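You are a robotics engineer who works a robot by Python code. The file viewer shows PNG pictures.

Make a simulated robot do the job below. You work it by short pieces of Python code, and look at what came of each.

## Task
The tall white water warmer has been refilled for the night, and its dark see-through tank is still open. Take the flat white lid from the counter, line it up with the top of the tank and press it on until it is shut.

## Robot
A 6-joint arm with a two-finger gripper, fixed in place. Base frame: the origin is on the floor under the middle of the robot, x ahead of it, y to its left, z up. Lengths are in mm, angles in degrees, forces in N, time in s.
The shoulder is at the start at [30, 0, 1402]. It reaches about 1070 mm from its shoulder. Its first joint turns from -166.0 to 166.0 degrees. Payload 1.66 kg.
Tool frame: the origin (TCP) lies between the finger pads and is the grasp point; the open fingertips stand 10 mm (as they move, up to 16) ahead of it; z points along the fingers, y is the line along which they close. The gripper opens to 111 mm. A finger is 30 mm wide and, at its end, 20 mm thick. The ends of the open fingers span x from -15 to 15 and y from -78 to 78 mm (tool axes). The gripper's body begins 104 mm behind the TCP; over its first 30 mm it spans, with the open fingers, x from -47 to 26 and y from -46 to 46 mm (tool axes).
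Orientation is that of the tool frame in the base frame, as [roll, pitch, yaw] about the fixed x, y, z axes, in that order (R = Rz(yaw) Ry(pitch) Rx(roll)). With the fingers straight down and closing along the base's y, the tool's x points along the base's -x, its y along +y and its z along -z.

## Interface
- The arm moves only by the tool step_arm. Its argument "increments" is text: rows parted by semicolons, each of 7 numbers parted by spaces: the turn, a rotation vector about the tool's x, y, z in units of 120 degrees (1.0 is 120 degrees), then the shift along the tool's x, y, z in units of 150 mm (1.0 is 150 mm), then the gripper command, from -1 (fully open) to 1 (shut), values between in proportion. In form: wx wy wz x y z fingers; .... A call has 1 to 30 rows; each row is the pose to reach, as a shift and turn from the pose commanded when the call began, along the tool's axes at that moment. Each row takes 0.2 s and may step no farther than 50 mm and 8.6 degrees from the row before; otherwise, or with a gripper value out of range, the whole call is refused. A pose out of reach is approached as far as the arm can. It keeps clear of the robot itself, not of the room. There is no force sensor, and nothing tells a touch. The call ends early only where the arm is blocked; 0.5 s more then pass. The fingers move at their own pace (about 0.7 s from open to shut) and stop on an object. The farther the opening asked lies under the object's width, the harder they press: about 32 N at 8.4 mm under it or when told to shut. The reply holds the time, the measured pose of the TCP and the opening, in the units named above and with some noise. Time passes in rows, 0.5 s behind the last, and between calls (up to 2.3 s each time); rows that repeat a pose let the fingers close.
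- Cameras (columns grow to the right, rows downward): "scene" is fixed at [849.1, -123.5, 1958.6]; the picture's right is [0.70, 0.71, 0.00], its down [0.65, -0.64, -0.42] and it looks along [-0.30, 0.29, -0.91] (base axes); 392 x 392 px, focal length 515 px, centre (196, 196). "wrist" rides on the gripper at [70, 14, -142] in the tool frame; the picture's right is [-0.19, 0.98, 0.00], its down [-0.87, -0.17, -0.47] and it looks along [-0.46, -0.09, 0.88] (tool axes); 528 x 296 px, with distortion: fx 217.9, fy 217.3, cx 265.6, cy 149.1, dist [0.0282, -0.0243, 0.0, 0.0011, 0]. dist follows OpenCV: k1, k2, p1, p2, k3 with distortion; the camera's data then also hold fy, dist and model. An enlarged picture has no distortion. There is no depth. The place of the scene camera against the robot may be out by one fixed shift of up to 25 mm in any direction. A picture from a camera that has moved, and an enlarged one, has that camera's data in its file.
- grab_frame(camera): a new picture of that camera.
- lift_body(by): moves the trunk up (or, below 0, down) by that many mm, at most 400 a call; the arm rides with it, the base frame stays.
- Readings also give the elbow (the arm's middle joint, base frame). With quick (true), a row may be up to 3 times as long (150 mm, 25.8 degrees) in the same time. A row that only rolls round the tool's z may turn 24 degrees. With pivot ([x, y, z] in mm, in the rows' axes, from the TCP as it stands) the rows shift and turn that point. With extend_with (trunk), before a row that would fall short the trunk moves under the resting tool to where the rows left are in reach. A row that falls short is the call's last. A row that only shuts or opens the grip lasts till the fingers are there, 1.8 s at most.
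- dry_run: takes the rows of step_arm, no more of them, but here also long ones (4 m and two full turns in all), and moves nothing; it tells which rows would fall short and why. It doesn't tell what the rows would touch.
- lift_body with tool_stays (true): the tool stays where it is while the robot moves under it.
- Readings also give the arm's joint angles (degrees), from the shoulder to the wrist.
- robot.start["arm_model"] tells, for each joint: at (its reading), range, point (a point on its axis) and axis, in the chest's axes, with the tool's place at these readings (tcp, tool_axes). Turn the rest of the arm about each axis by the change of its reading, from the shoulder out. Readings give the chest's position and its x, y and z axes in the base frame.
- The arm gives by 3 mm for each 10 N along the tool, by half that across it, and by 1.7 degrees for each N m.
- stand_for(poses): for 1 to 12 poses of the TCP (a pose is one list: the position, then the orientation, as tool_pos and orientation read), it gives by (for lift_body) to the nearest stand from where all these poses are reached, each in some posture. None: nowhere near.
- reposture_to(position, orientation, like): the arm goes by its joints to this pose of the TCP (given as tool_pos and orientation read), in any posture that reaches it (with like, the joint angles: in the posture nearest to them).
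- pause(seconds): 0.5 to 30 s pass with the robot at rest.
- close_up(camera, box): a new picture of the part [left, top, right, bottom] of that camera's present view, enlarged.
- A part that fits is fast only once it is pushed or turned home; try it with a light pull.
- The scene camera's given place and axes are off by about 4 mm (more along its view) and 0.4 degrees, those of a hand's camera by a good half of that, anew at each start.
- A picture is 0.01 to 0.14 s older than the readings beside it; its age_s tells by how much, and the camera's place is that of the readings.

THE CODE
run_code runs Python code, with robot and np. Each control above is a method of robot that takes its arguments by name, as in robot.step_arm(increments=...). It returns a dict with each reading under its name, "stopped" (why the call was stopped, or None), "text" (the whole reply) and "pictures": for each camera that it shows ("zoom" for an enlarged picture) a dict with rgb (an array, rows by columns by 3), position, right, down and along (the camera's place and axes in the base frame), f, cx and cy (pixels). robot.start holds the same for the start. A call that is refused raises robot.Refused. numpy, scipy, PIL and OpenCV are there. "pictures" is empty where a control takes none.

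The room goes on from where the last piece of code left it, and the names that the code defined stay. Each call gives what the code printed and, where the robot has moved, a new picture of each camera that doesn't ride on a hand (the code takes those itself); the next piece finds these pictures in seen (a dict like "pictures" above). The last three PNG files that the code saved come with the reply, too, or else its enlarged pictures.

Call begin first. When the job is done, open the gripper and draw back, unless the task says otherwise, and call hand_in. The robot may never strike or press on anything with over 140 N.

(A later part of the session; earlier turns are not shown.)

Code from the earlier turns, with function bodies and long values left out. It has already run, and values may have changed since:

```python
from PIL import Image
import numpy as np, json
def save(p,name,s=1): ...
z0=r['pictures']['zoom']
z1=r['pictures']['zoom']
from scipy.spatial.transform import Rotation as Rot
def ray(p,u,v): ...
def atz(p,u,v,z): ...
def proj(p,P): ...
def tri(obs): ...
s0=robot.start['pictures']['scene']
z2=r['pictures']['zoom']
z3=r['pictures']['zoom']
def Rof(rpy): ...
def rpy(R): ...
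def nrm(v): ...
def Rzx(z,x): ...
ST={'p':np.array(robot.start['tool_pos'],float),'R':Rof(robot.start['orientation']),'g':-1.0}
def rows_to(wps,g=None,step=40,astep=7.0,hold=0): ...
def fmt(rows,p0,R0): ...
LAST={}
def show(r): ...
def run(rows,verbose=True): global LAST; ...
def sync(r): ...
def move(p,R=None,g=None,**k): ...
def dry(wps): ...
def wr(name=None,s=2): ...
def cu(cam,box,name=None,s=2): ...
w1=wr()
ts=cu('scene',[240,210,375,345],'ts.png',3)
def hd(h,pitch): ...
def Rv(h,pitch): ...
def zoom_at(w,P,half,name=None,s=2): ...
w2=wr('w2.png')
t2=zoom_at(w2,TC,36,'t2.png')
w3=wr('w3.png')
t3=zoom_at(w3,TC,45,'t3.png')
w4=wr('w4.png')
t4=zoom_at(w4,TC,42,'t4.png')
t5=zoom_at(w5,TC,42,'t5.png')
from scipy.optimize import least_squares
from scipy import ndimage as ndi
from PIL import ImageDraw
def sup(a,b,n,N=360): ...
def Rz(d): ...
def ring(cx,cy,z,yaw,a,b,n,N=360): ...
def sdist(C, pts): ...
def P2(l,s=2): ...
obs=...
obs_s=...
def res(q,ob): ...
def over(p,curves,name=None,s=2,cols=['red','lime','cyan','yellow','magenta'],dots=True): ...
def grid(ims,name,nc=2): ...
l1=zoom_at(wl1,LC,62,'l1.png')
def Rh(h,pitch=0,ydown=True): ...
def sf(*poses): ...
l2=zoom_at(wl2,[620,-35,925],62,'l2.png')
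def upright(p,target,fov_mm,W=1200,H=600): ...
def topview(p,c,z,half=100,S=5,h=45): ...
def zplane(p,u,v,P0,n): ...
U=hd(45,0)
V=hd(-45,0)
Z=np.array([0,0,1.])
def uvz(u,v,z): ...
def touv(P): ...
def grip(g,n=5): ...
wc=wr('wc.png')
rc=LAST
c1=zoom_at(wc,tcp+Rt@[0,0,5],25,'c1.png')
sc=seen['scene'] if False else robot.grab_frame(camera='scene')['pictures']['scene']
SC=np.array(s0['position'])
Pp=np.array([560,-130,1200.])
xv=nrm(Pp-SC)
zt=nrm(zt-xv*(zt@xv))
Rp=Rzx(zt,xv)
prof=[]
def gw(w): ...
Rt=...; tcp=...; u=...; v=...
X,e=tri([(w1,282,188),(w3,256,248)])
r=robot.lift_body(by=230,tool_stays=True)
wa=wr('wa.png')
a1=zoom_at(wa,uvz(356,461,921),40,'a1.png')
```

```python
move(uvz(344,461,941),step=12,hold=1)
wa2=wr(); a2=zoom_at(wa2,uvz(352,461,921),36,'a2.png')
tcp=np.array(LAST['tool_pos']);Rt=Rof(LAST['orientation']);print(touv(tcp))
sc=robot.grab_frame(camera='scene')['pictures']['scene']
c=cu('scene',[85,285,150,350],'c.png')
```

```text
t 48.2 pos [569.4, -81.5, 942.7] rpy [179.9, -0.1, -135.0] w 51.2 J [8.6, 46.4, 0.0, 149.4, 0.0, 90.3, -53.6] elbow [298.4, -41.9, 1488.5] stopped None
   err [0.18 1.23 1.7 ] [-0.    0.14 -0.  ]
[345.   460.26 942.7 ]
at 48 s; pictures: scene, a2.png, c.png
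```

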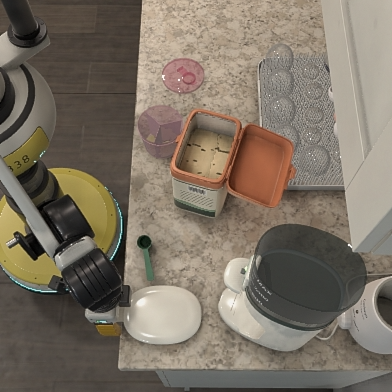

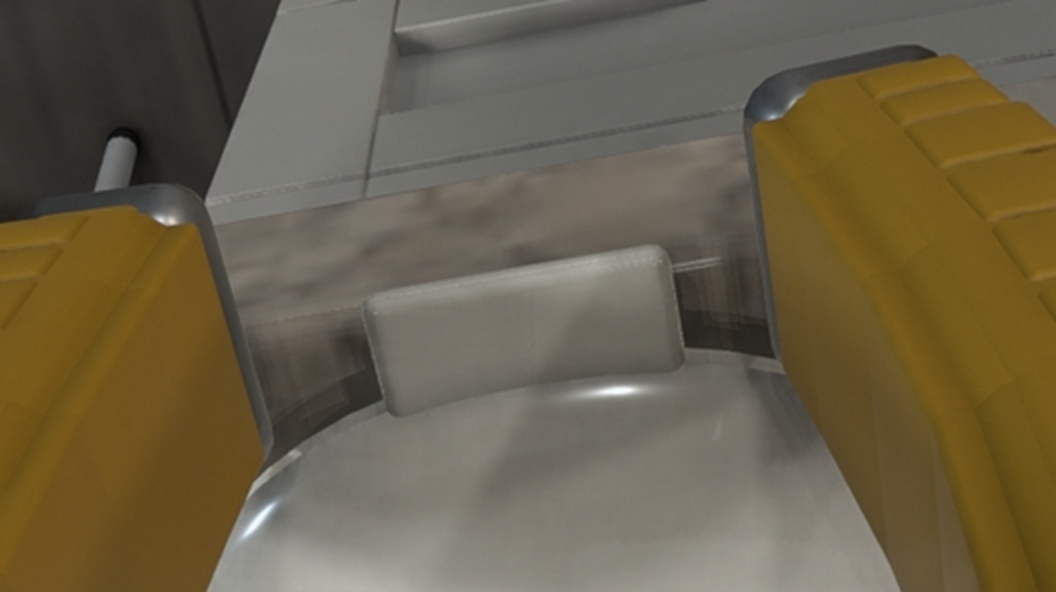

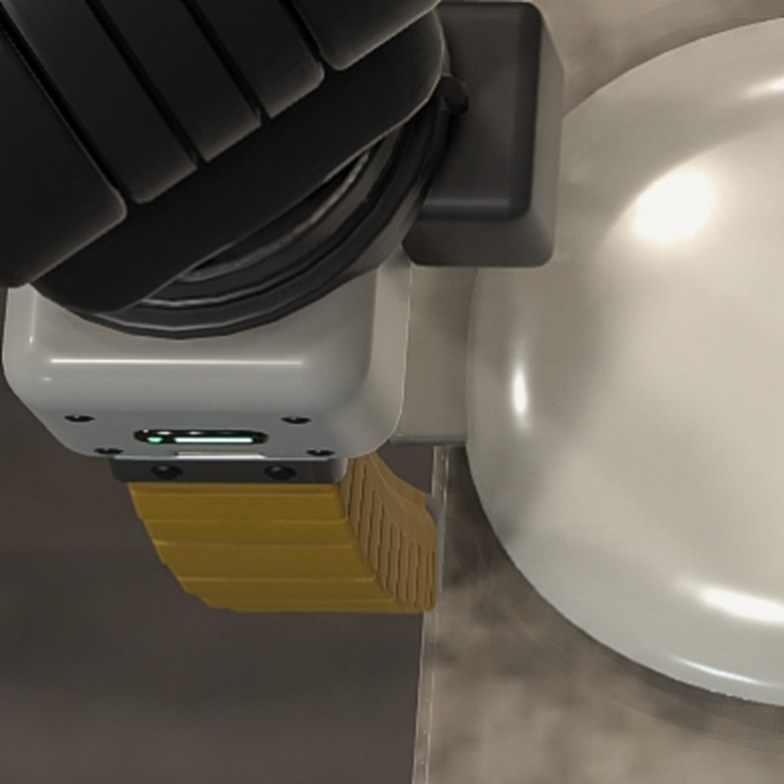

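```python
def totool(P): return (np.array(P)-tcp)@Rt
for zt in (8,10,12):
    Q=np.array([totool(atz(a2,*P2(a),tcp[2]-zt)) for a in [(205,198),(272,442),(745,110),(779,355)]]);print(zt,Q[:,:2].ravel(),Q[2,1]-Q[0,1],Q[3,1]-Q[1,1])
for zz in (921,923):
    Q=np.array([atz(a2,*P2(a),zz) for a in [(364,305),(668,250),(390,414),(685,365)]]);print(zz,totool(Q)[:,:2].ravel(),touv(Q)[:,:2].ravel())
X,e=tri([(l1,438/2,39/2),(l2,432/2,152/2),(a2,366/2,310/2),(a1,405/2,285/2)]);print(touv(X),e)
X,e=tri([(l1,557/2,16/2),(l2,572/2,126/2),(a2,668/2,256/2),(a1,642/2,245/2)]);print(touv(X),e)
```

```text
8 [ 14.68 -26.9  -11.19 -27.33  13.72  22.17 -11.08  22.21] 49.075929608835835 49.53833808358482
10 [ 13.94 -27.42 -12.26 -27.85  12.97  22.31 -12.15  22.34] 49.72723590755957 50.19578119020176
12 [ 13.21 -27.93 -13.34 -28.37  12.23  22.45 -13.23  22.48] 50.378542206283385 50.85322429681862
921 [ -4.74 -17.68  -4.56  13.63 -17.63 -17.87 -17.76  13.43] [349.7  477.89 349.52 446.59 362.59 478.09 362.72 446.79]
923 [ -3.83 -17.32  -3.65  13.61 -16.56 -17.51 -16.69  13.41] [348.79 477.54 348.61 446.61 361.53 477.73 361.66 446.81]
[350.2  477.17 920.84] [0.9, 0.6, 0.6, 0.9]
[350.38 446.13 920.79] [1.0, 0.5, 0.5, 1.2]
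at 48 s; pictures: none, as the robot has not moved
```

```python
def meas(): return np.array(LAST['tool_pos'],float),Rof(LAST['orientation'])
def goto(p,R=None,it=2,tol=0.6,**k):
    R=ST['R'] if R is None else R
    off=(ST['p']-meas()[0]) if np.linalg.norm(ST['p']-meas()[0])<5 else np.zeros(3)
    move(np.array(p)+off,R,verbose=False,**k)
    for i in range(it):
        e=np.array(p)-meas()[0]
        if np.linalg.norm(e)<tol or np.linalg.norm(e)>5 or LAST['stopped']: break
        move(ST['p']+e,R,verbose=False)
    show(LAST);print('   uv',touv(meas()[0]),'cmd-meas',ST['p']-meas()[0])
grip(gw(42),2)
goto(uvz(346.2,459.7,934),step=6)
goto(uvz(346.2,459.7,928),step=4,it=1)
wa3=wr(); a3=zoom_at(wa3,uvz(352,461,921),36,'a3.png')
```

```text
t 48.9 pos [569.4, -81.5, 942.7] rpy [179.9, -0.1, -135.0] w 42.4 J [8.6, 46.4, 0.0, 149.4, 0.0, 90.3, -53.6] elbow [298.4, -41.9, 1488.5] stopped None
   err [0.18 1.23 1.7 ] [-0.    0.14 -0.  ]
t 50.8 pos [569.5, -80.2, 933.5] rpy [179.9, -0.1, -135.0] w 42.4 J [8.4, 47.5, 0.0, 150.4, 0.0, 90.3, -53.4] elbow [300.9, -39.2, 1487.2] stopped None
   uv [345.99 459.41 933.5 ] cmd-meas [ 0.09 -1.1  -0.2 ]
t 51.4 pos [569.6, -79.9, 928.4] rpy [179.9, -0.1, -135.0] w 42.4 J [8.5, 48.4, 0.0, 151.0, 0.0, 90.3, -53.5] elbow [305.5, -41.7, 1479.9] stopped None
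   uv [346.27 459.27 928.4 ] cmd-meas [ 0.35 -1.46 -0.6 ]
at 51 s; pictures: scene, a3.png
```

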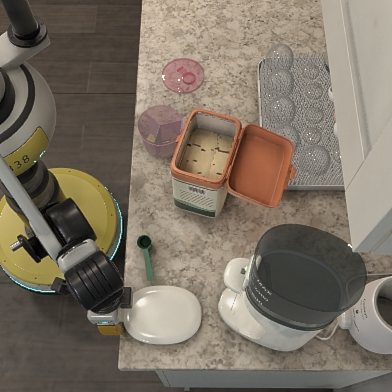

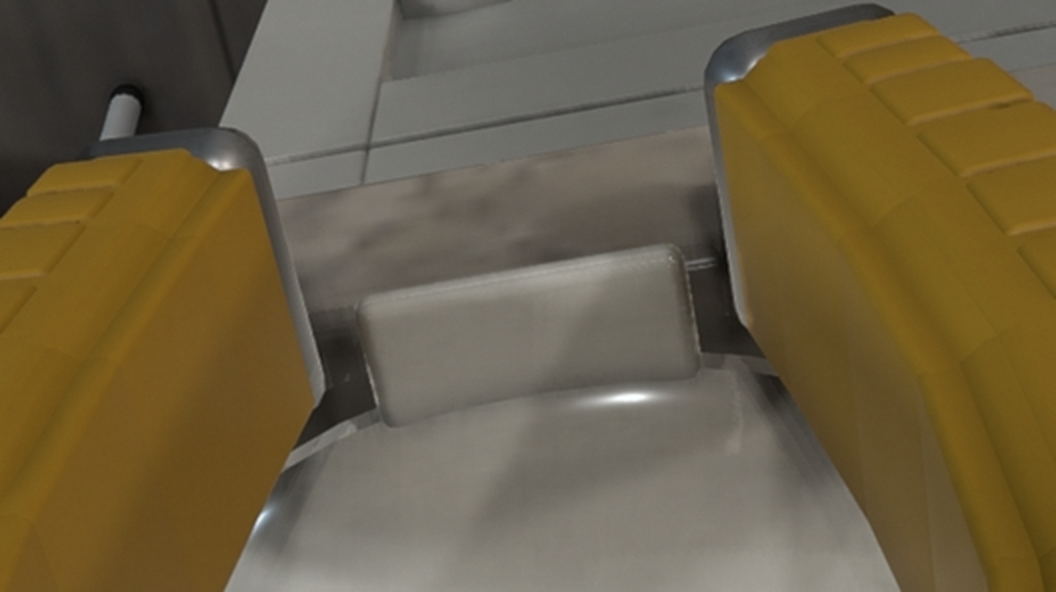

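```python
move(ST['p']+uvz(0.9,0.3,-0.9))
run([(ST['p'],ST['R'],gw(w)) for w in (36,34,32,30,28,26,24,22,20,20,20)])
wa4=wr(); a4=zoom_at(wa4,uvz(352,461,921),36,'a4.png'); G0=meas()
lidv0=cu('scene',[105,265,205,365],'lidv0.png')
```

```text
t 51.9 pos [570.9, -79.5, 926.5] rpy [179.9, -0.1, -135.0] w 42.4 J [8.4, 48.5, 0.0, 151.0, 0.0, 90.3, -53.4] elbow [306.6, -42.2, 1477.7] stopped None
   err [ 0.1   1.43 -0.4 ] [-0.    0.14 -0.  ]
t 54.4 pos [571.1, -79.9, 928.9] rpy [179.9, 0.0, -134.8] w 27.5 J [8.4, 48.4, 0.0, 151.0, 0.1, 90.1, -53.4] elbow [306.4, -38.3, 1480.6] stopped None
   err [0.3  1.03 2.  ] [0.07 0.07 0.2 ]
at 54 s; pictures: scene, a4.png, lidv0.png
```

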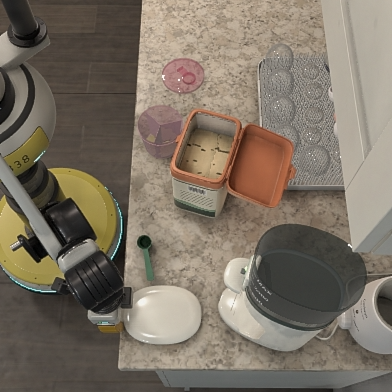

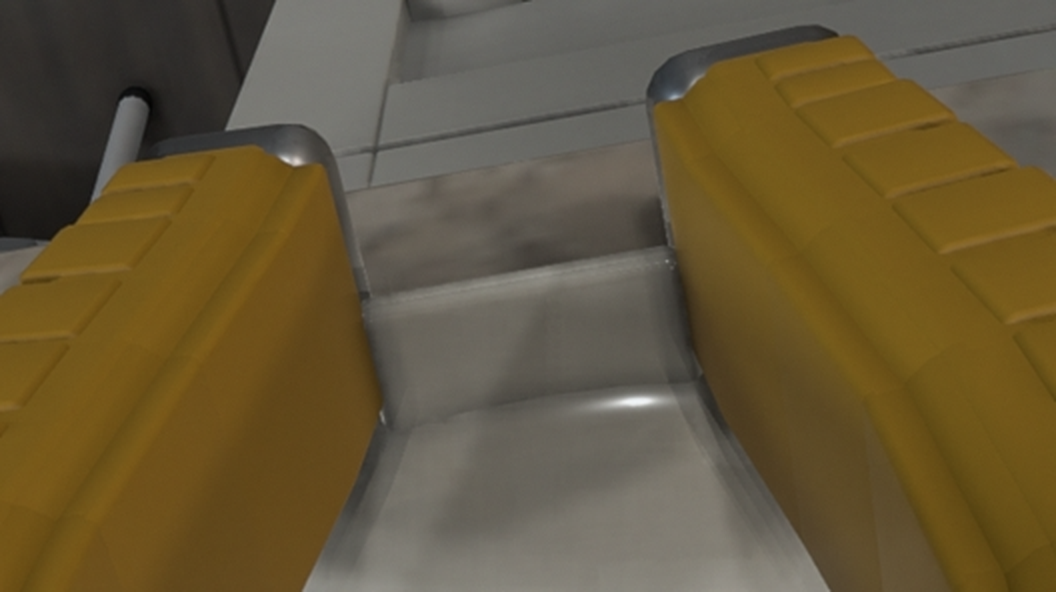

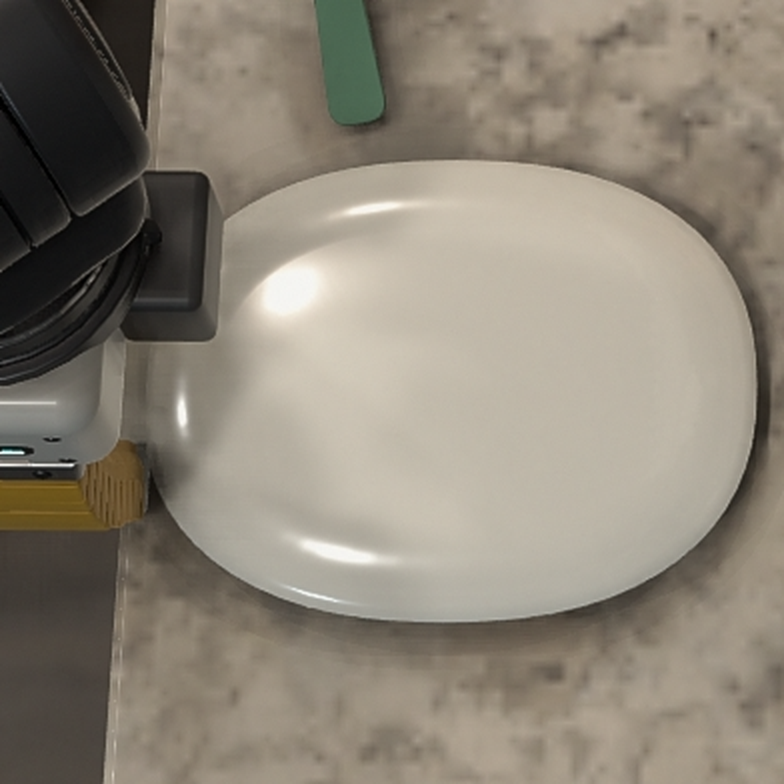

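```python
wg0=wa4
move(ST['p']+[0,0,17],step=4,hold=1)
wg1=wr(); G1=meas()
robot.pause(seconds=4)
wg2=wr()
grid([Image.fromarray(w['rgb'][90:270,170:390]).resize((660,540),Image.LANCZOS) for w in (wg0,wg1,wg2)],'wg.png',3)
lidv1=cu('scene',[105,265,205,365],'lidv1.png')
```

```text
t 55.7 pos [571.4, -80.9, 943.9] rpy [-180.0, -0.2, -135.0] w 27.8 J [8.4, 46.3, 0.0, 149.2, -0.1, 90.2, -53.3] elbow [296.8, -38.9, 1492.4] stopped None
   err [0.6  0.03 0.  ] [-0.14  0.14  0.  ]
at 60 s; pictures: scene, wg.png, lidv1.png
```

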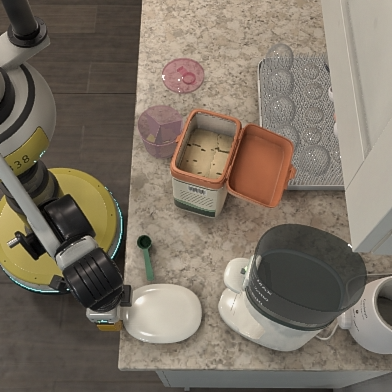

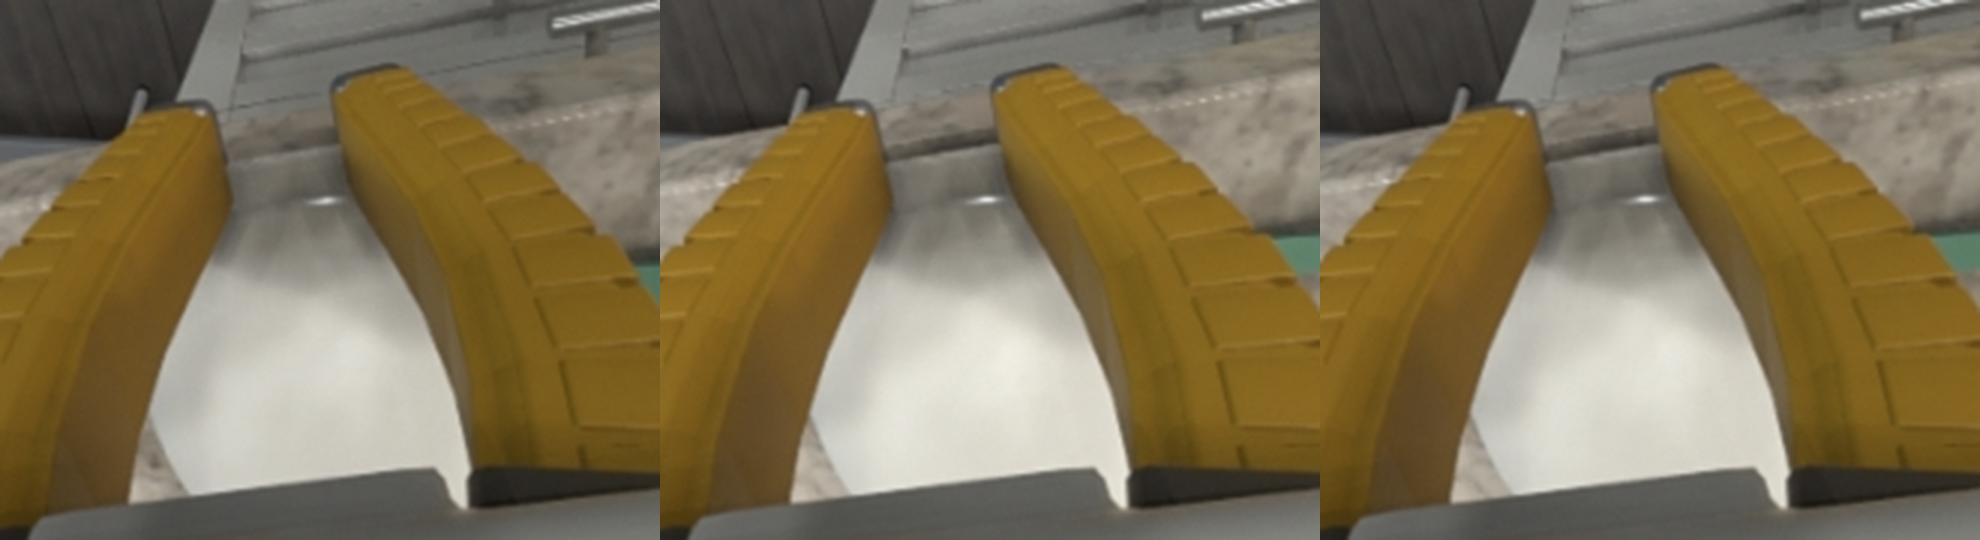

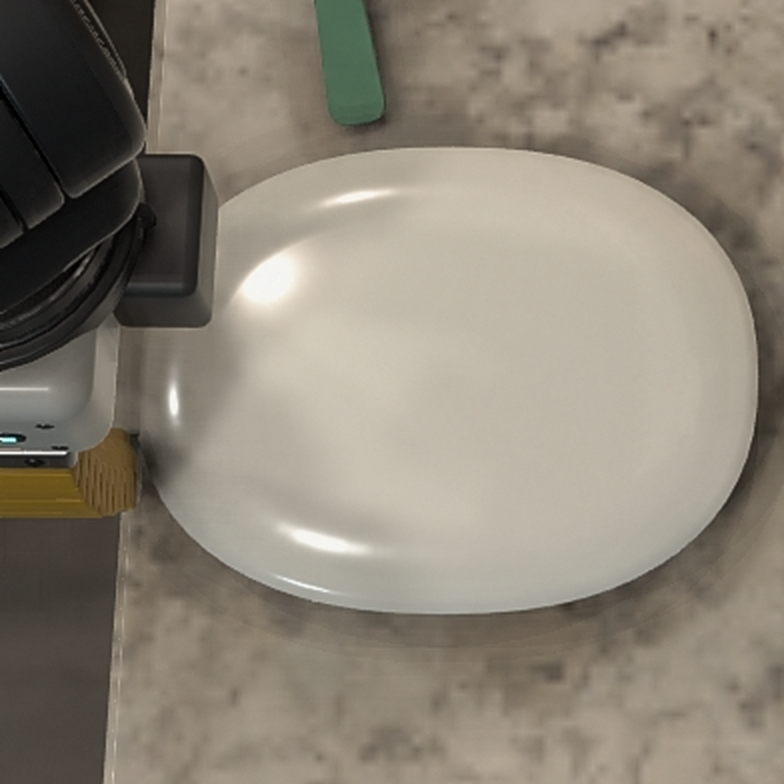

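```python
BOX=[200,205,290,265]
e1=cu('wrist',BOX)
robot.pause(seconds=15)
e2=cu('wrist',BOX)
lidv2=cu('scene',[105,265,205,365])
def diffim(a,b): return Image.fromarray(np.clip(128+3*(a['rgb'].astype(int)-b['rgb'].astype(int)),0,255).astype(np.uint8))
grid([Image.fromarray(e1['rgb']),Image.fromarray(e2['rgb']),diffim(e1,e2),diffim(lidv1,lidv2)],'d.png',2)
```

```text
at 75 s; pictures: scene, d.png
```

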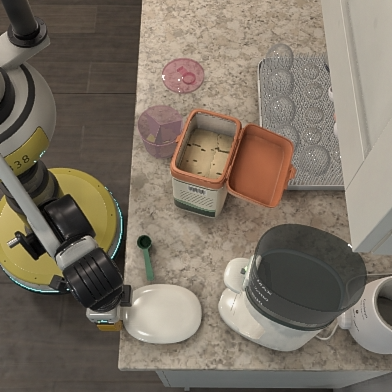

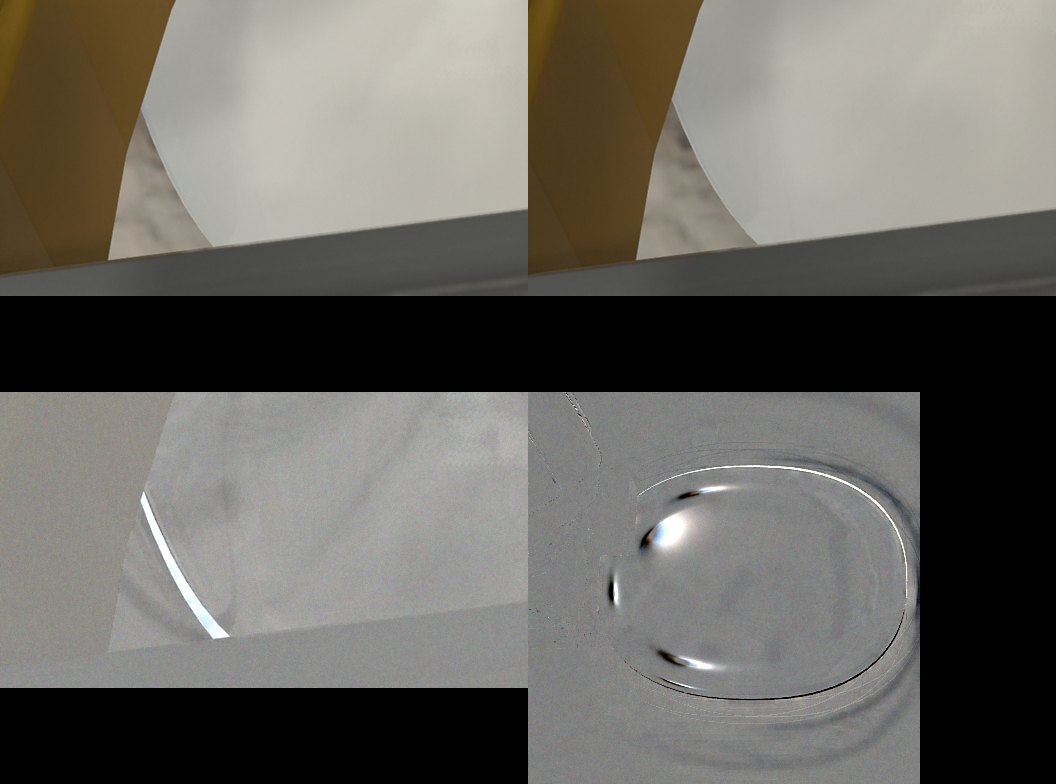

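```python
move([ST['p'][0],ST['p'][1],928.2],step=4,hold=1)
grip(1.0,2)
e3=cu('wrist',BOX); lidv3=cu('scene',[105,265,205,365]); G3=meas()
def edges(p,C3,search=6,N=None,sig=1.0,sign=0,minc=2.0,mask=None):
    g=ndi.gaussian_filter(p['rgb'].astype(float),(sig,sig,0))
    C=proj(p,C3);T=np.roll(C,-1,0)-np.roll(C,1,0);T/=np.linalg.norm(T,axis=1)[:,None];Nn=np.stack([T[:,1],-T[:,0]],1)
    if ((C-C.mean(0))*Nn).sum()<0: Nn=-Nn
    s=np.arange(-search,search+.01,.25);out=[];idx=[]
    H,W=g.shape[:2]
    for i,(c,n,t) in enumerate(zip(C,Nn,T)):
        if mask is not None and not mask[i]: continue
        if not(search+2<c[0]<W-search-3 and search+2<c[1]<H-search-3): continue
        pr=0
        for k in (-2,-1,0,1,2):
            P=c+s[:,None]*n+k*t
            pr=pr+ndi.map_coordinates(g.mean(2),[P[:,1],P[:,0]],order=1)/5
        d=np.gradient(pr,.25); d=ndi.gaussian_filter1d(d,2); d=np.abs(d) if sign==0 else sign*d
        j=np.argmax(d)
        if d[j]<minc or j<2 or j>len(s)-3: continue
        out.append(c+s[j]*n);idx.append(i)
    return np.array(out).reshape(-1,2),np.array(idx)
def sdist(C,pts):
    D=pts[:,None]-C[None];i=np.argmin((D**2).sum(2),1)
    T=C[(i+1)%len(C)]-C[i-1];T/=np.linalg.norm(T,axis=1)[:,None];Nn=np.stack([T[:,1],-T[:,0]],1)
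    A=(C[:,0]*np.roll(C[:,1],-1)-C[:,1]*np.roll(C[:,0],-1)).sum()
    return ((pts-C[i])*Nn).sum(1)*np.sign(A)
def drawpts(p,ptsl,s=2,cols=['red','lime','cyan','yellow']):
    im=Image.fromarray(p['rgb']);im=im.resize((im.width*s,im.height*s),Image.LANCZOS);d=ImageDraw.Draw(im)
    for i,pts in enumerate(ptsl):
        for u,v in (np.array(pts)+0.5)*s-0.5: d.ellipse([u-1,v-1,u+1,v+1],fill=cols[i])
    return im
# rim in the scene picture
def fit_scene(p,pts,q0,free,z):
    def r(x):
        q=np.array(q0,float);q[free]=x
        return sdist(proj(p,ring(*q,720)),pts)*np.linalg.norm(p['position']-q[:3])/p['f']
    f=least_squares(r,np.array(q0,float)[free],loss='soft_l1',f_scale=.2,diff_step=None,x_scale=1.0);q=np.array(q0,float);q[free]=f.x;return q,f.fun
q,_=fit_scene(ts,obs_s[0][2],[810,130,1281.3,23.3,79.3,59.5,2.6],[0,1,3],0);print(q)
th=np.arange(180)*2.0
m=((th<175)|(th>320))
pts_ts,ii=edges(ts,ring(*q,180),5,sign=1,mask=m,minc=1.5)
qs,e=fit_scene(ts,pts_ts,q,[0,1,3,4,5,6],0);print(qs,np.median(np.abs(e)),len(e))
lq=np.array([*uvz(443,470,0)[:2],920.5,45,79.3,59.6,2.6])
lq,_=fit_scene(z0,P2([(189,77),(306,166),(189,254),(275,100),(275,232),(100,100),(100,232)],1),lq,[0,1],0)
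pts_z0,ii=edges(z0,ring(*lq,180),4,sign=-1,mask=(np.abs(th-180)>16))
lqs,e=fit_scene(z0,pts_z0,lq,[0,1,3,4,5,6],0);print(lqs,touv(lqs[:3]),np.median(np.abs(e)),len(e))
grid([drawpts(ts,[pts_ts,proj(ts,ring(*qs,90))]),drawpts(z0,[pts_z0,proj(z0,ring(*lqs,90))])],'fit.png')
```

```text
t 75.8 pos [570.4, -81.7, 928.4] rpy [179.9, 0.1, -135.0] w 28.1 J [8.6, 48.4, 0.0, 150.9, 0.1, 90.1, -53.6] elbow [305.8, -39.5, 1480.6] stopped None
   err [-0.4  -0.77  0.2 ] [0.14 0.   0.  ]
t 76.6 pos [570.3, -81.9, 928.8] rpy [180.0, 0.0, -135.0] w 26.9 J [8.6, 48.3, 0.0, 150.9, 0.0, 90.2, -53.5] elbow [302.6, -40.2, 1486.2] stopped None
   err [-0.5  -0.97  0.6 ] [0. 0. 0.]
[ 810.01  127.97 1281.3    28.17   79.3    59.5     2.6 ]
[ 809.82  128.81 1281.3    26.36   79.54   59.4     2.34] 0.2006989955756908 83
code9:7: RuntimeWarning: overflow encountered in power
  r=(np.abs(c/a)**n+np.abs(s/b)**n)**(-1/n)
[646.92 -18.56 920.5   44.88  78.36  58.73   2.34] [444.32 470.56 920.5 ] 0.05164052305683271 104
at 77 s; pictures: scene, fit.png
```

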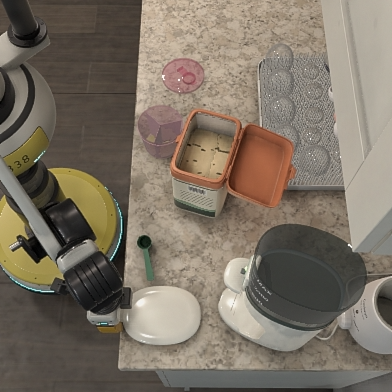

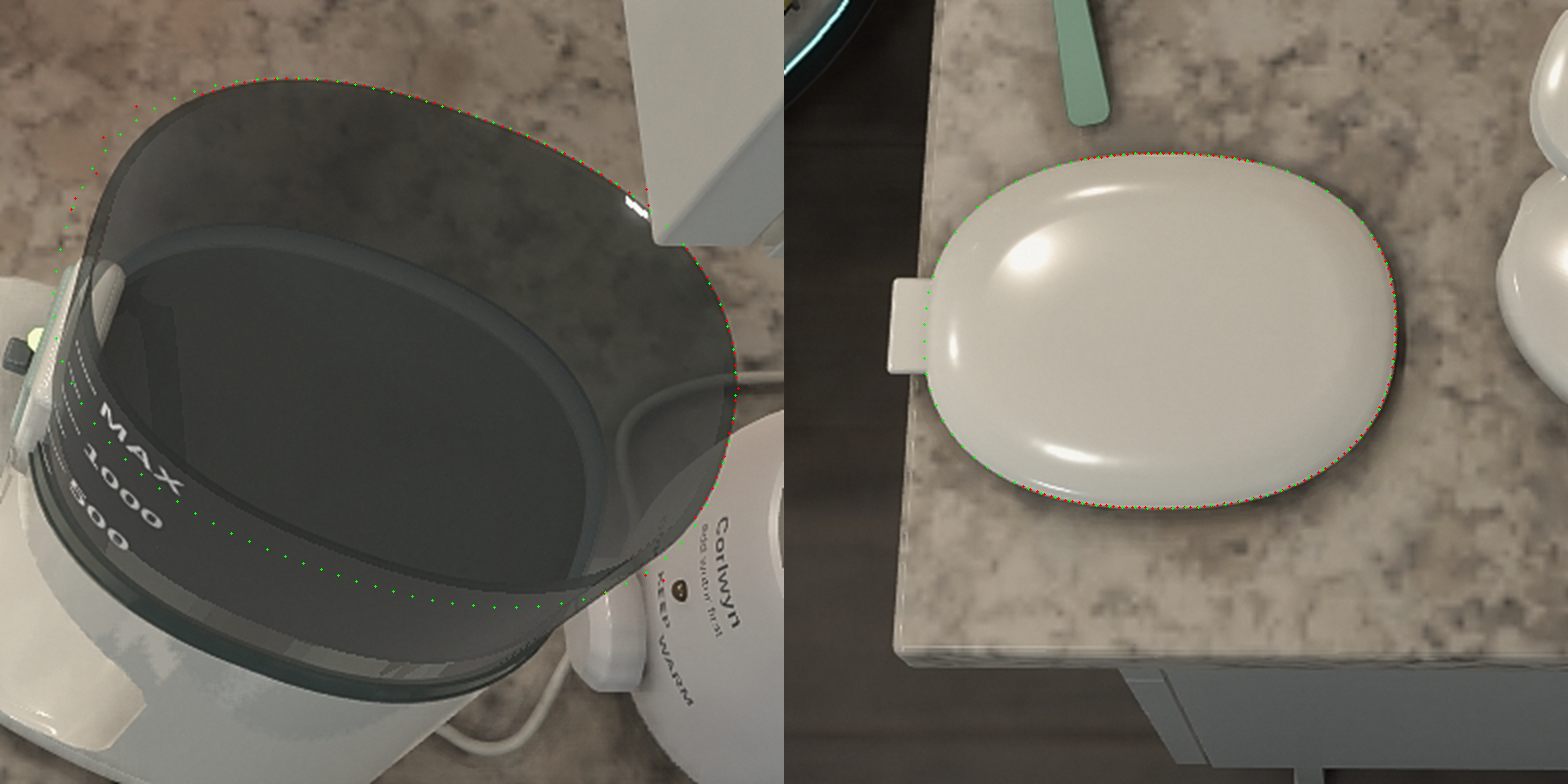

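```python
hp=np.vstack([obs_s[0][2],P2([(128,380),(185,237),(265,163)],3)])
q,e=fit_scene(ts,hp,[810,130,1281.3,23.3,77,57.5,2.34],[0,1,3,4,5],0);print(q,e)
m=((th<165)|(th>315))
pts_ts,ii=edges(ts,ring(*q,180),4,sign=1,mask=m,minc=1.5)
qs,e=fit_scene(ts,pts_ts,q,[0,1,3,4,5,6],0);print(qs,np.median(np.abs(e)),len(e))
qi=qs.copy();qi[4:6]-=2.5
pts_tsi,ii=edges(ts,ring(*qi,180),4,sign=-1,mask=(th>185)&(th<305),minc=0.7)
grid([drawpts(ts,[pts_ts,proj(ts,ring(*qs,90)),pts_tsi],3)],'fit.png',1)
```

```text
[ 811.24  132.38 1281.3    24.16   76.84   57.2     2.34] [-0.15  0.21  0.07  0.    0.01 -0.11  0.72 -0.42  0.01  0.06 -0.15  0.04 -0.03]
[ 810.96  132.08 1281.3    23.92   76.88   56.98    2.35] 0.04595309627591162 99
at 77 s; pictures: fit.png
```

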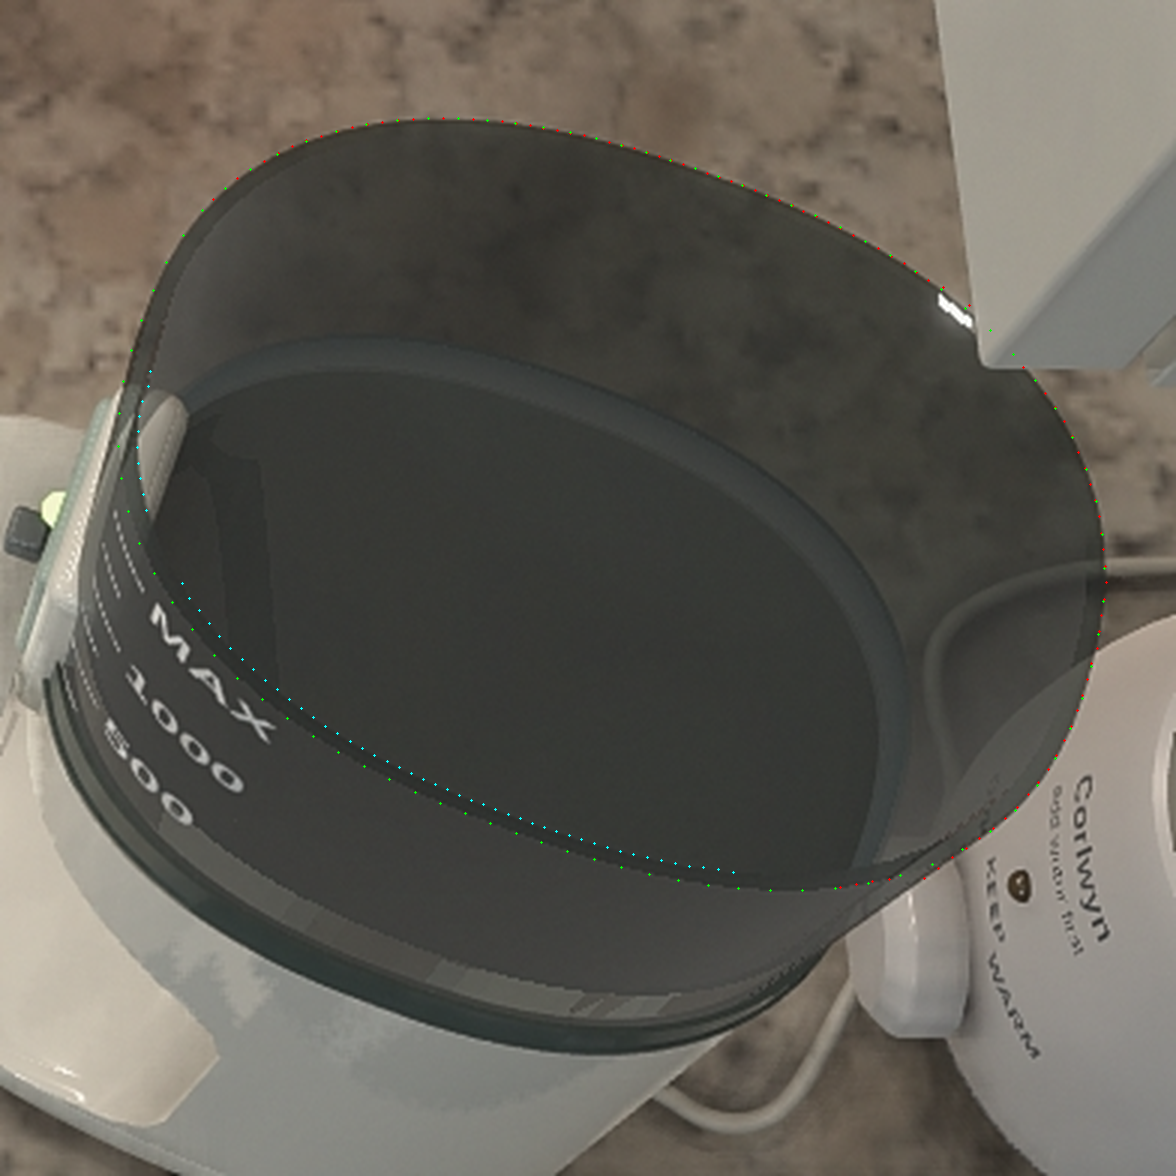

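```python
def corr(p,d,loc=True):
    q={k:v for k,v in p.items() if k!='rgb'}
    A=np.stack([p['right'],p['down'],p['along']],1).astype(float)
    A2=A@Rot.from_rotvec(np.radians(d[3:6])).as_matrix()
    q['position']=np.array(p['position'],float)+A@d[:3];q['right'],q['down'],q['along']=A2.T
    if 'rgb' in p:q['rgb']=p['rgb']
    return q
# per-view edge points
EO=[]
for k,p in enumerate((t2,t3,t4,t5)):
    ob=[o for o in obs if o[0] is p]
    def r(x): return np.concatenate([sdist(proj(p,ring(x[0],x[1],x[2],23.9,78.2-(2.4 if kk=='i' else 0),58.2-(2.4 if kk=='i' else 0),2.35,720)),pts) for _,kk,pts in ob])
    x=least_squares(r,[804,137.5,1281.3]).x
    azc=np.degrees(np.arctan2(*(p['position']-x)[[1,0]]))-23.9
    rel=np.abs((th-azc+180)%360-180)
    po,_=edges(p,ring(*x,23.9,78.2,58.2,2.35,180),2.5,sign=1,mask=rel>88,minc=1.5)
    pi_,_=edges(p,ring(*x,23.9,75.8,55.8,2.35,180),2.5,sign=-1,mask=rel<65,minc=1.5)
    EO+= [(p,'o',po,k),(p,'i',pi_,k)];print(x,len(po),len(pi_))
EL=[]
for k,p in ((4,l1),(5,z3)):
    x=np.array([*uvz(441.7,462.9,0)[:2],920.5,45,79.3,59.6,2.35])
    m=(np.abs(th-180)>50)&(np.abs(th-180)<165)
    pl,_=edges(p,ring(*x,180),5,sign=-1,mask=m,minc=3);EL.append((p,pl,k));print(len(pl))
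# tab corners (top outer), views: index
TP=[[(l1,4,(438,39)),(z3,5,(357,168)),(l2,6,(432,152)),(a2,7,(366,310)),(a1,8,(405,285))],
    [(l1,4,(557,16)),(z3,5,(390,120)),(l2,6,(572,126)),(a2,7,(668,256)),(a1,8,(642,245))]]
TPs=[(53,186),(54,140)]
NV=9
def unpack(x):
    return dict(w=x[0:6],s=x[6:12],rim=x[12:19],lid=x[19:25],tp=x[25:31].reshape(2,3),v=x[31:31+6*NV].reshape(NV,6))
tcp_a2,Rt_a2=tcp,Rt
def full(x):
    D=unpack(x);out=[D['w']/[2,2,2,.22,.22,.22],D['s']/[12,12,13,.4,.4,.4],(D['v']/[.6,.6,.6,.1,.1,.1]).ravel()]
    R_=D['rim'];L=D['lid']
    def wv(p,k): return corr(p,D['w']+D['v'][k])
    def add(p,C,pts,sg):
        out.append(sdist(proj(p,C),pts)*np.linalg.norm(p['position']-C.mean(0))/p['f']/sg)
    Co=ring(*R_[:6],2.35,360);Ci=ring(*R_[:4],R_[4]-R_[6],R_[5]-R_[6],2.35,360);Cl=ring(*L,2.35,360)
    for p,kk,pts,k in EO: add(wv(p,k),Co if kk=='o' else Ci,pts,.5)
    for p,pts,k in EL: add(wv(p,k),Cl,pts,.6)
    add(corr(ts,D['s']),Co,pts_ts,.4);add(corr(ts,D['s']),Ci,pts_tsi,.4);add(corr(z0,D['s']),Cl,pts_z0,.6)
    for j in (0,1):
        for p,k,a in TP[j]:
            q=wv(p,k);out.append((proj(q,D['tp'][j])[0]-P2(a))*np.linalg.norm(q['position']-D['tp'][j])/q['f']/.6)
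        q=corr(z0,D['s']);out.append((proj(q,D['tp'][j])[0]-TPs[j])*.7/.8)
    # finger midline seen in a2 (tool frame)
    q=corr(a2,D['w']);Q=np.array([(atz(q,*P2(a),tcp_a2[2]-10)-tcp_a2)@Rt_a2 for a in [(205,198),(272,442),(745,110),(779,355)]])
    out.append([Q[:,1].mean()/.4,Q[:,0].mean()/1.0,(D['tp'][:,2].mean()-L[2]-.7)/.7])
    return np.concatenate(out)
x0=np.zeros(31+6*NV);x0[12:19]=[804,137.5,1281.3,23.9,78.2,58.2,2.4];x0[19:25]=[*uvz(441.7,462.9,0)[:2],920.5,45,79.3,59.6];x0[25:31]=[583,-91,921,561.6,-69.3,921]
x0[6:9]=[3,10,0]
f=least_squares(full,x0,loss='soft_l1',max_nfev=40);D=unpack(f.x)
for k,v in D.items():print(k,v)
cov=np.linalg.inv(f.jac.T@f.jac);print('sd',np.sqrt(np.diag(cov))[:25]);print(np.std(f.fun),touv(D['lid'][:3]),touv(D['tp']))
```

```text
[ 799.53  136.59 1282.95] 92 64
[ 804.69  138.1  1281.97] 92 65
[ 801.59  137.52 1281.66] 66 46
[ 804.7   136.39 1282.21] 92 60
114
114
w [2.   0.08 3.11 0.18 0.15 0.02]
s [ -3.74 -10.97  -3.54   0.02   0.08   0.1 ]
rim [ 802.66  139.58 1280.23   23.64   77.59   57.73    2.27]
lid [637.03 -13.14 919.58  44.77  78.86  59.19]
tp [[583.9  -87.29 919.77]
 [562.09 -65.63 920.3 ]]
v [[-0.51  0.56  2.57  0.07 -0.1   0.01]
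 [-0.06 -0.09  0.15  0.01 -0.05 -0.11]
 [-0.59 -0.15  0.06  0.02 -0.05  0.28]
 [ 0.48 -0.88 -0.86  0.02  0.09 -0.  ]
 [ 0.2   0.52  0.25 -0.05  0.03 -0.01]
 [ 0.18  0.17 -0.4  -0.06  0.11 -0.01]
 [-0.29 -0.09 -0.02  0.01 -0.03 -0.  ]
 [ 0.39  0.1   0.01 -0.01  0.03  0.  ]
 [-0.18 -0.38 -0.04  0.03 -0.02 -0.  ]]
sd [0.63 0.55 1.81 0.07 0.14 0.12 2.29 2.29 3.13 0.15 0.15 0.18 0.86 0.64 0.05 0.19 0.36 0.28 0.1  0.85 0.8  1.18 0.21 0.33 0.15]
0.3951974993626889 [441.15 459.74 919.58] [[351.16 474.61 919.77]
 [351.05 443.87 920.3 ]]
at 77 s; pictures: none, as the robot has not moved
```

```python
cw=lambda p:corr(p,D['w']); cs=lambda p:corr(p,D['s'])
X,e=tri([(cw(w1),282,188),(cw(w3),256,248),(cs(z1),308,112)]);print('cab corner',X,touv(X),e)
X,e=tri([(cw(w1),312,185.5),(cs(z2),241.5,229)]);print('gap',touv(X),e)
print('handle',touv(zplane(cw(w3),472,245,uvz(635,0,0),U)))
X,e=tri([(cw(w4),216,65),(cw(w2),255,24),(cs(s0),223.5,273)]);print('spout',touv(X),e)
RIM=D['rim'].copy()
def lidpose_scene(p,q0,mask,search=4,free=(0,1,3),pitch=0,sign=-1):
    pc=cs(p);q=np.array(q0,float)
    def C(q,N): return sup(D['lid'][4],D['lid'][5],2.35,N)@(Rz(q[3])@Rot.from_euler('y',q[4],degrees=True).as_matrix()).T+q[:3]
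    for s_ in (search,2.5):
        pts,_=edges(pc,C(q,180),s_,sign=sign,mask=mask,minc=2)
        def r(x):
            qq=q.copy();qq[list(free)]=x;return sdist(proj(pc,C(qq,720)),pts)*np.linalg.norm(pc['position']-qq[:3])/pc['f']
        f=least_squares(r,q[list(free)],loss='soft_l1',f_scale=.15,method='trf',x_scale=1.0,diff_step=None);q[list(free)]=f.x
    return q,np.median(np.abs(f.fun)),pts,C(q,90)
for nm,p,G in (('v0',lidv0,G0),('v3',lidv3,G3)):
    q,e,pts,C=lidpose_scene(p,[*D['lid'][:4],0],np.abs(th-180)>45,6)
    print(nm,q,e,len(pts),'in tool',(q[:3]-G[0])@G[1])
TG=np.array([*(RIM[:2]-93.9*hd(RIM[3],0)[:2]),1335])
print(TG)
dry([([570,-82,1200],Rv(45,90)),([575,-75,1335],Rv(40,90)),(TG,Rv(23.6,90)),(TG-[0,0,45],Rv(23.6,90))])
```

```text
cab corner [ 830.89  116.92 1455.37] [ 670.2   504.85 1455.37] [4.0, 5.3, 3.1]
gap [ 670.74  439.4  1461.27] [0.6, 0.6]
handle [ 635.     94.79 1487.4 ]
spout [ 556.97  429.25 1130.96] [2.9, 8.4, 6.2]
v0 [637.12 -13.06 919.58  45.21   0.  ] 0.12029951495016813 135 in tool [-93.95   0.24   9.32]
v3 [636.94 -14.82 919.58  45.03   0.  ] 0.007616031310236652 135 in tool [-94.55   0.31   9.22]
[ 716.63  101.93 1335.  ]
every row is in reach
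at 77 s; pictures: scene
```

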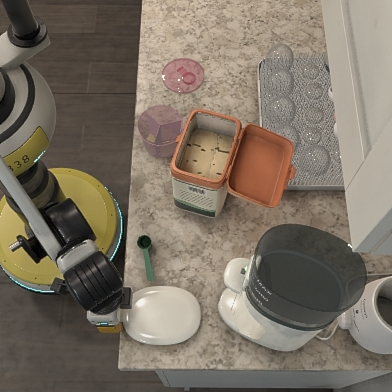

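```python
def lid_in_tool(droop,N=360,zoff=9.3):
    C=sup(D['lid'][4],D['lid'][5],2.35,N)*[-1,1,1]+[-94.3,0.3,zoff]
    pv=np.array([-10,0,9.3]);return (C-pv)@Rot.from_euler('y',droop,degrees=True).as_matrix().T+pv
def droop_raw(e):
    g=ndi.gaussian_filter(e['rgb'].astype(float),(1,1,0));pts=[]
    pc=cw(e3)
    for v in range(135,235,4):
        row=g[v]; fing=np.where((row[:,0]-row[:,2])>35)[0]; l=(fing[fing<260].max()+6) if len(fing[fing<260]) else 110
        d=np.gradient(row[:,2]);seg=d[l:330];j=np.argmax(seg)
        if seg[j]>3 and 0<j<len(seg)-1:
            a,b,c=seg[j-1:j+2];pts.append((l+j+0.5*(a-c)/(a-2*b+c),v))
    pts=np.array(pts)
    f=least_squares(lambda x:sdist(proj(pc,lid_in_tool(x[0],1440)@G3[1].T+G3[0]),pts),[0.5],loss='soft_l1')
    return f.x[0],np.median(np.abs(f.fun)),len(pts)
print('ref',droop_raw(e3),'e1',droop_raw(e1),'e2',droop_raw(e2)); DR0=droop_raw(e3)[0]
def smooth(wps,vmax=28,amax=5.0,acc=5):
    P=[(ST['p'],ST['R'])]+[(np.array(p,float),R) for p,R in wps]
    L=[max(np.linalg.norm(b[0]-a[0]),np.degrees(np.linalg.norm(Rot.from_matrix(a[1].T@b[1]).as_rotvec()))*vmax/amax) for a,b in zip(P,P[1:])]
    S=np.r_[0,np.cumsum(L)];n=1
    while True:
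        v=np.minimum(np.minimum(np.arange(1,n+1),np.arange(n,0,-1))*acc,vmax)
        if v.sum()>=S[-1]:break
        n+=1
    s=np.cumsum(v)*S[-1]/v.sum();rows=[]
    for x in s:
        i=min(np.searchsorted(S,x,side='right')-1,len(L)-1);t=(x-S[i])/L[i];a,b=P[i],P[i+1]
        rows.append((a[0]+(b[0]-a[0])*t,a[1]@Rot.from_rotvec(Rot.from_matrix(a[1].T@b[1]).as_rotvec()*t).as_matrix(),ST['g']))
    return rows
p0=ST['p'].copy()
rows=smooth([([p0[0],p0[1],1290],Rv(45,90)),([p0[0]+5,p0[1]+6,1325],Rv(44,90)),([p0[0]+25,p0[1]+30,1342],Rv(41,90)),(TG+[0,0,3],Rv(23.6,90)),(TG-[0,0,5],Rv(23.6,90))],vmax=30,acc=6)
print(len(rows))
run(rows)
H1=meas();e4=cu('wrist',BOX);wh1=wr('wh1.png');sh1=cu('scene',[235,195,385,345],'sh1.png',3)
dr=droop_raw(e4);print('droop',dr,dr[0]-DR0)
```

```text
ref (np.float64(0.5460123203378154), np.float64(0.547650013526003), 25) e1 (np.float64(0.7616667271580746), np.float64(0.4522457803965832), 25) e2 (np.float64(2.6956321159410885), np.float64(0.42599434352468185), 25)
26
t 82.2 pos [715.9, 102.3, 1331.2] rpy [179.7, 0.0, -156.0] w 26.9 J [-8.4, 43.3, 0.0, 77.3, 0.2, 90.1, -15.6] elbow [285.0, 39.0, 1502.4] stopped None
   err [-0.73  0.37  1.2 ] [0.27 0.12 0.4 ]
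droop (np.float64(-4.295677345503629), np.float64(13.298523241962947), 25) -4.841689665841444
at 82 s; pictures: scene, wh1.png, sh1.png
```

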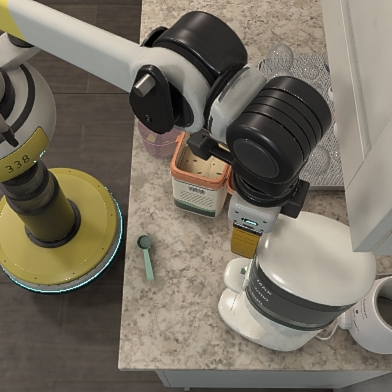

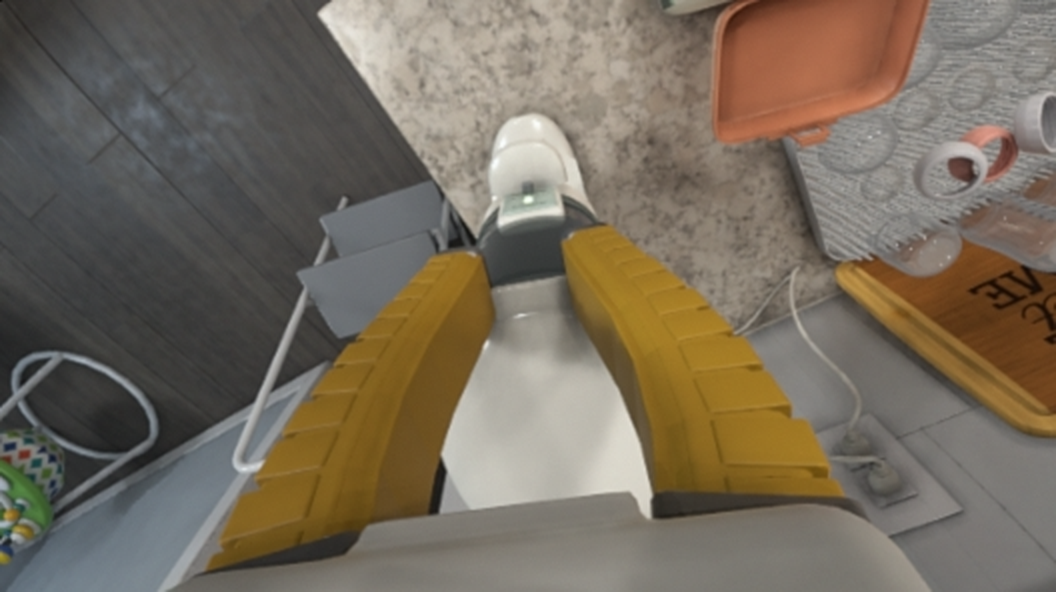

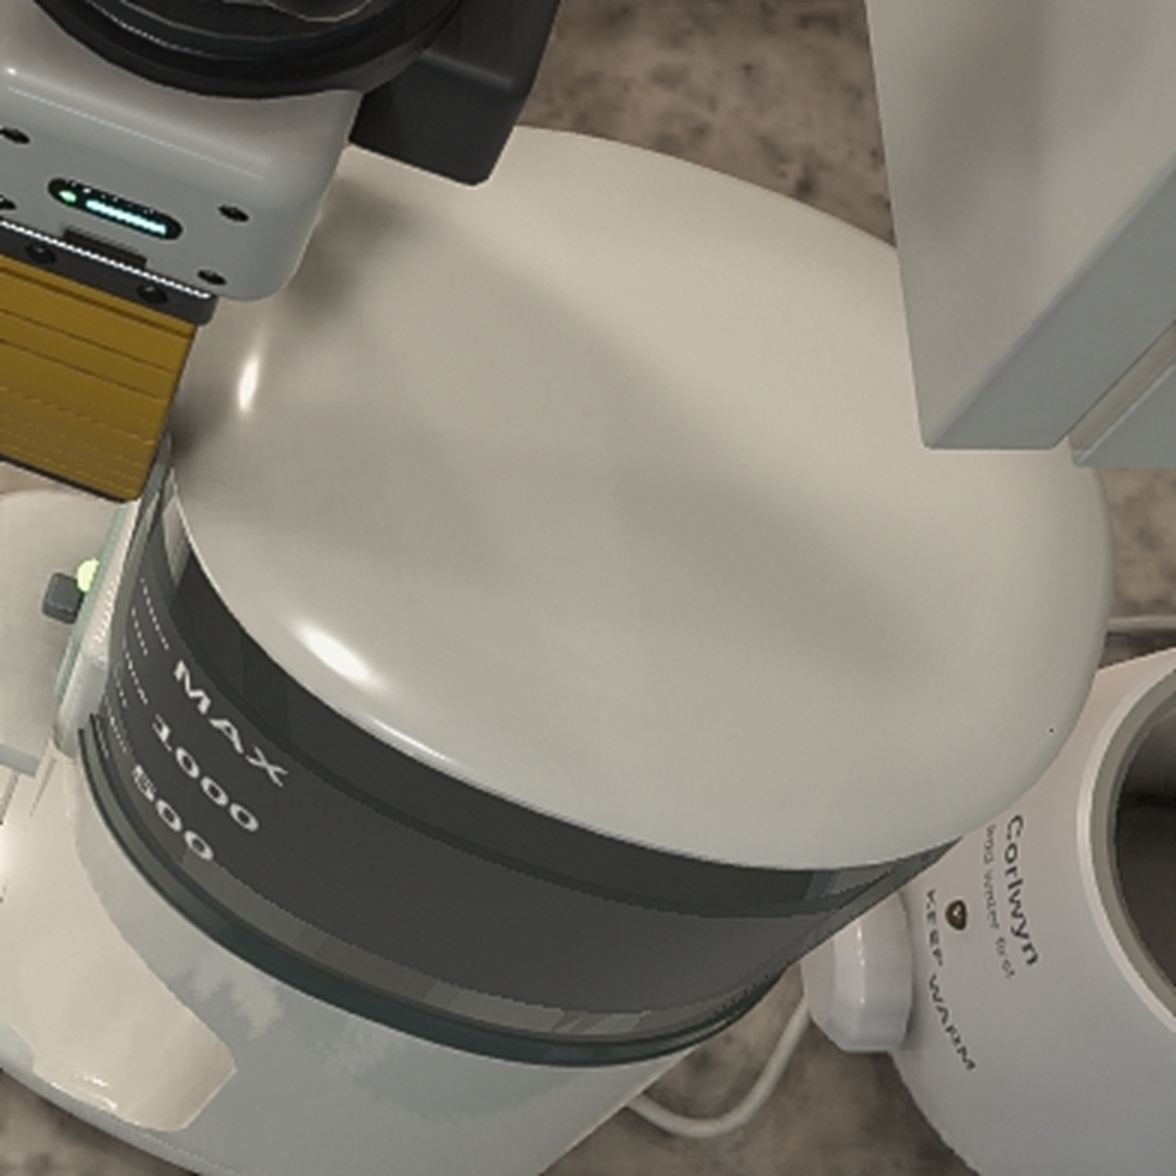

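```python
def droop_raw(e,prior=1.2):
    pc=cw(e3);pc['rgb']=e['rgb']
    C3=lambda d,N:lid_in_tool(d,N)@G3[1].T+G3[0]
    C=proj(pc,C3(prior,720));m=(C[:,1]>135)&(C[:,1]<235)&(C[:,0]<300)
    pts,_=edges(pc,C3(prior,720),10,sign=-1,mask=m,minc=1.5)
    f=least_squares(lambda x:sdist(proj(pc,C3(x[0],1440)),pts),[prior],loss='soft_l1')
    return f.x[0],np.median(np.abs(f.fun)),len(pts)
print([droop_raw(e) for e in (e3,e1,e4)]);DR0=droop_raw(e3)[0]
e1ax=hd(RIM[3],0);e2ax=hd(RIM[3]+90,0)
def lidfit(p,H,dro,box_ok=None):
    c=lid_in_tool(dro).mean(0)@H[1].T+H[0]; yaw=np.degrees(np.arctan2(-H[1][1,0],-H[1][0,0])); pit=dro+np.degrees(np.arcsin(H[1][2,0]))
    m=((th>62)&(th<105))|(th>205)|(th<8)
    q,e,pts,C=lidpose_scene(p,[*c,yaw,pit],m,6)
    d=q[:3]-RIM[:3]
    print('kin',np.array([(c-RIM[:3])@e1ax,(c-RIM[:3])@e2ax]),round(yaw-RIM[3],2),'seen along/left/up',np.array([d@e1ax,d@e2ax,d[2]]),'dyaw',round(q[3]-RIM[3],2),'pitch',round(pit,2),'res',round(e,3),len(pts))
    return q,pts,C
dro=droop_raw(e4)[0]-DR0;print(dro)
q,pts,C=lidfit(sh1,H1,dro)
grid([drawpts(sh1,[pts,proj(cs(sh1),C),proj(cs(sh1),ring(*RIM[:6],2.35,90))],3)],'fit.png',1)
```

```text
[(np.float64(0.5243143402528266), np.float64(0.5514909895373467), 59), (np.float64(0.7425539145362727), np.float64(0.4044699791978904), 59), (np.float64(1.2498808988167636), np.float64(0.5276028782371979), 57)]
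0.7255665585639369
kin [-0.14  1.58] 0.36 seen along/left/up [-0.56  0.73 40.6 ] dyaw 0.61 pitch 0.73 res 0.092 91
at 82 s; pictures: fit.png
```

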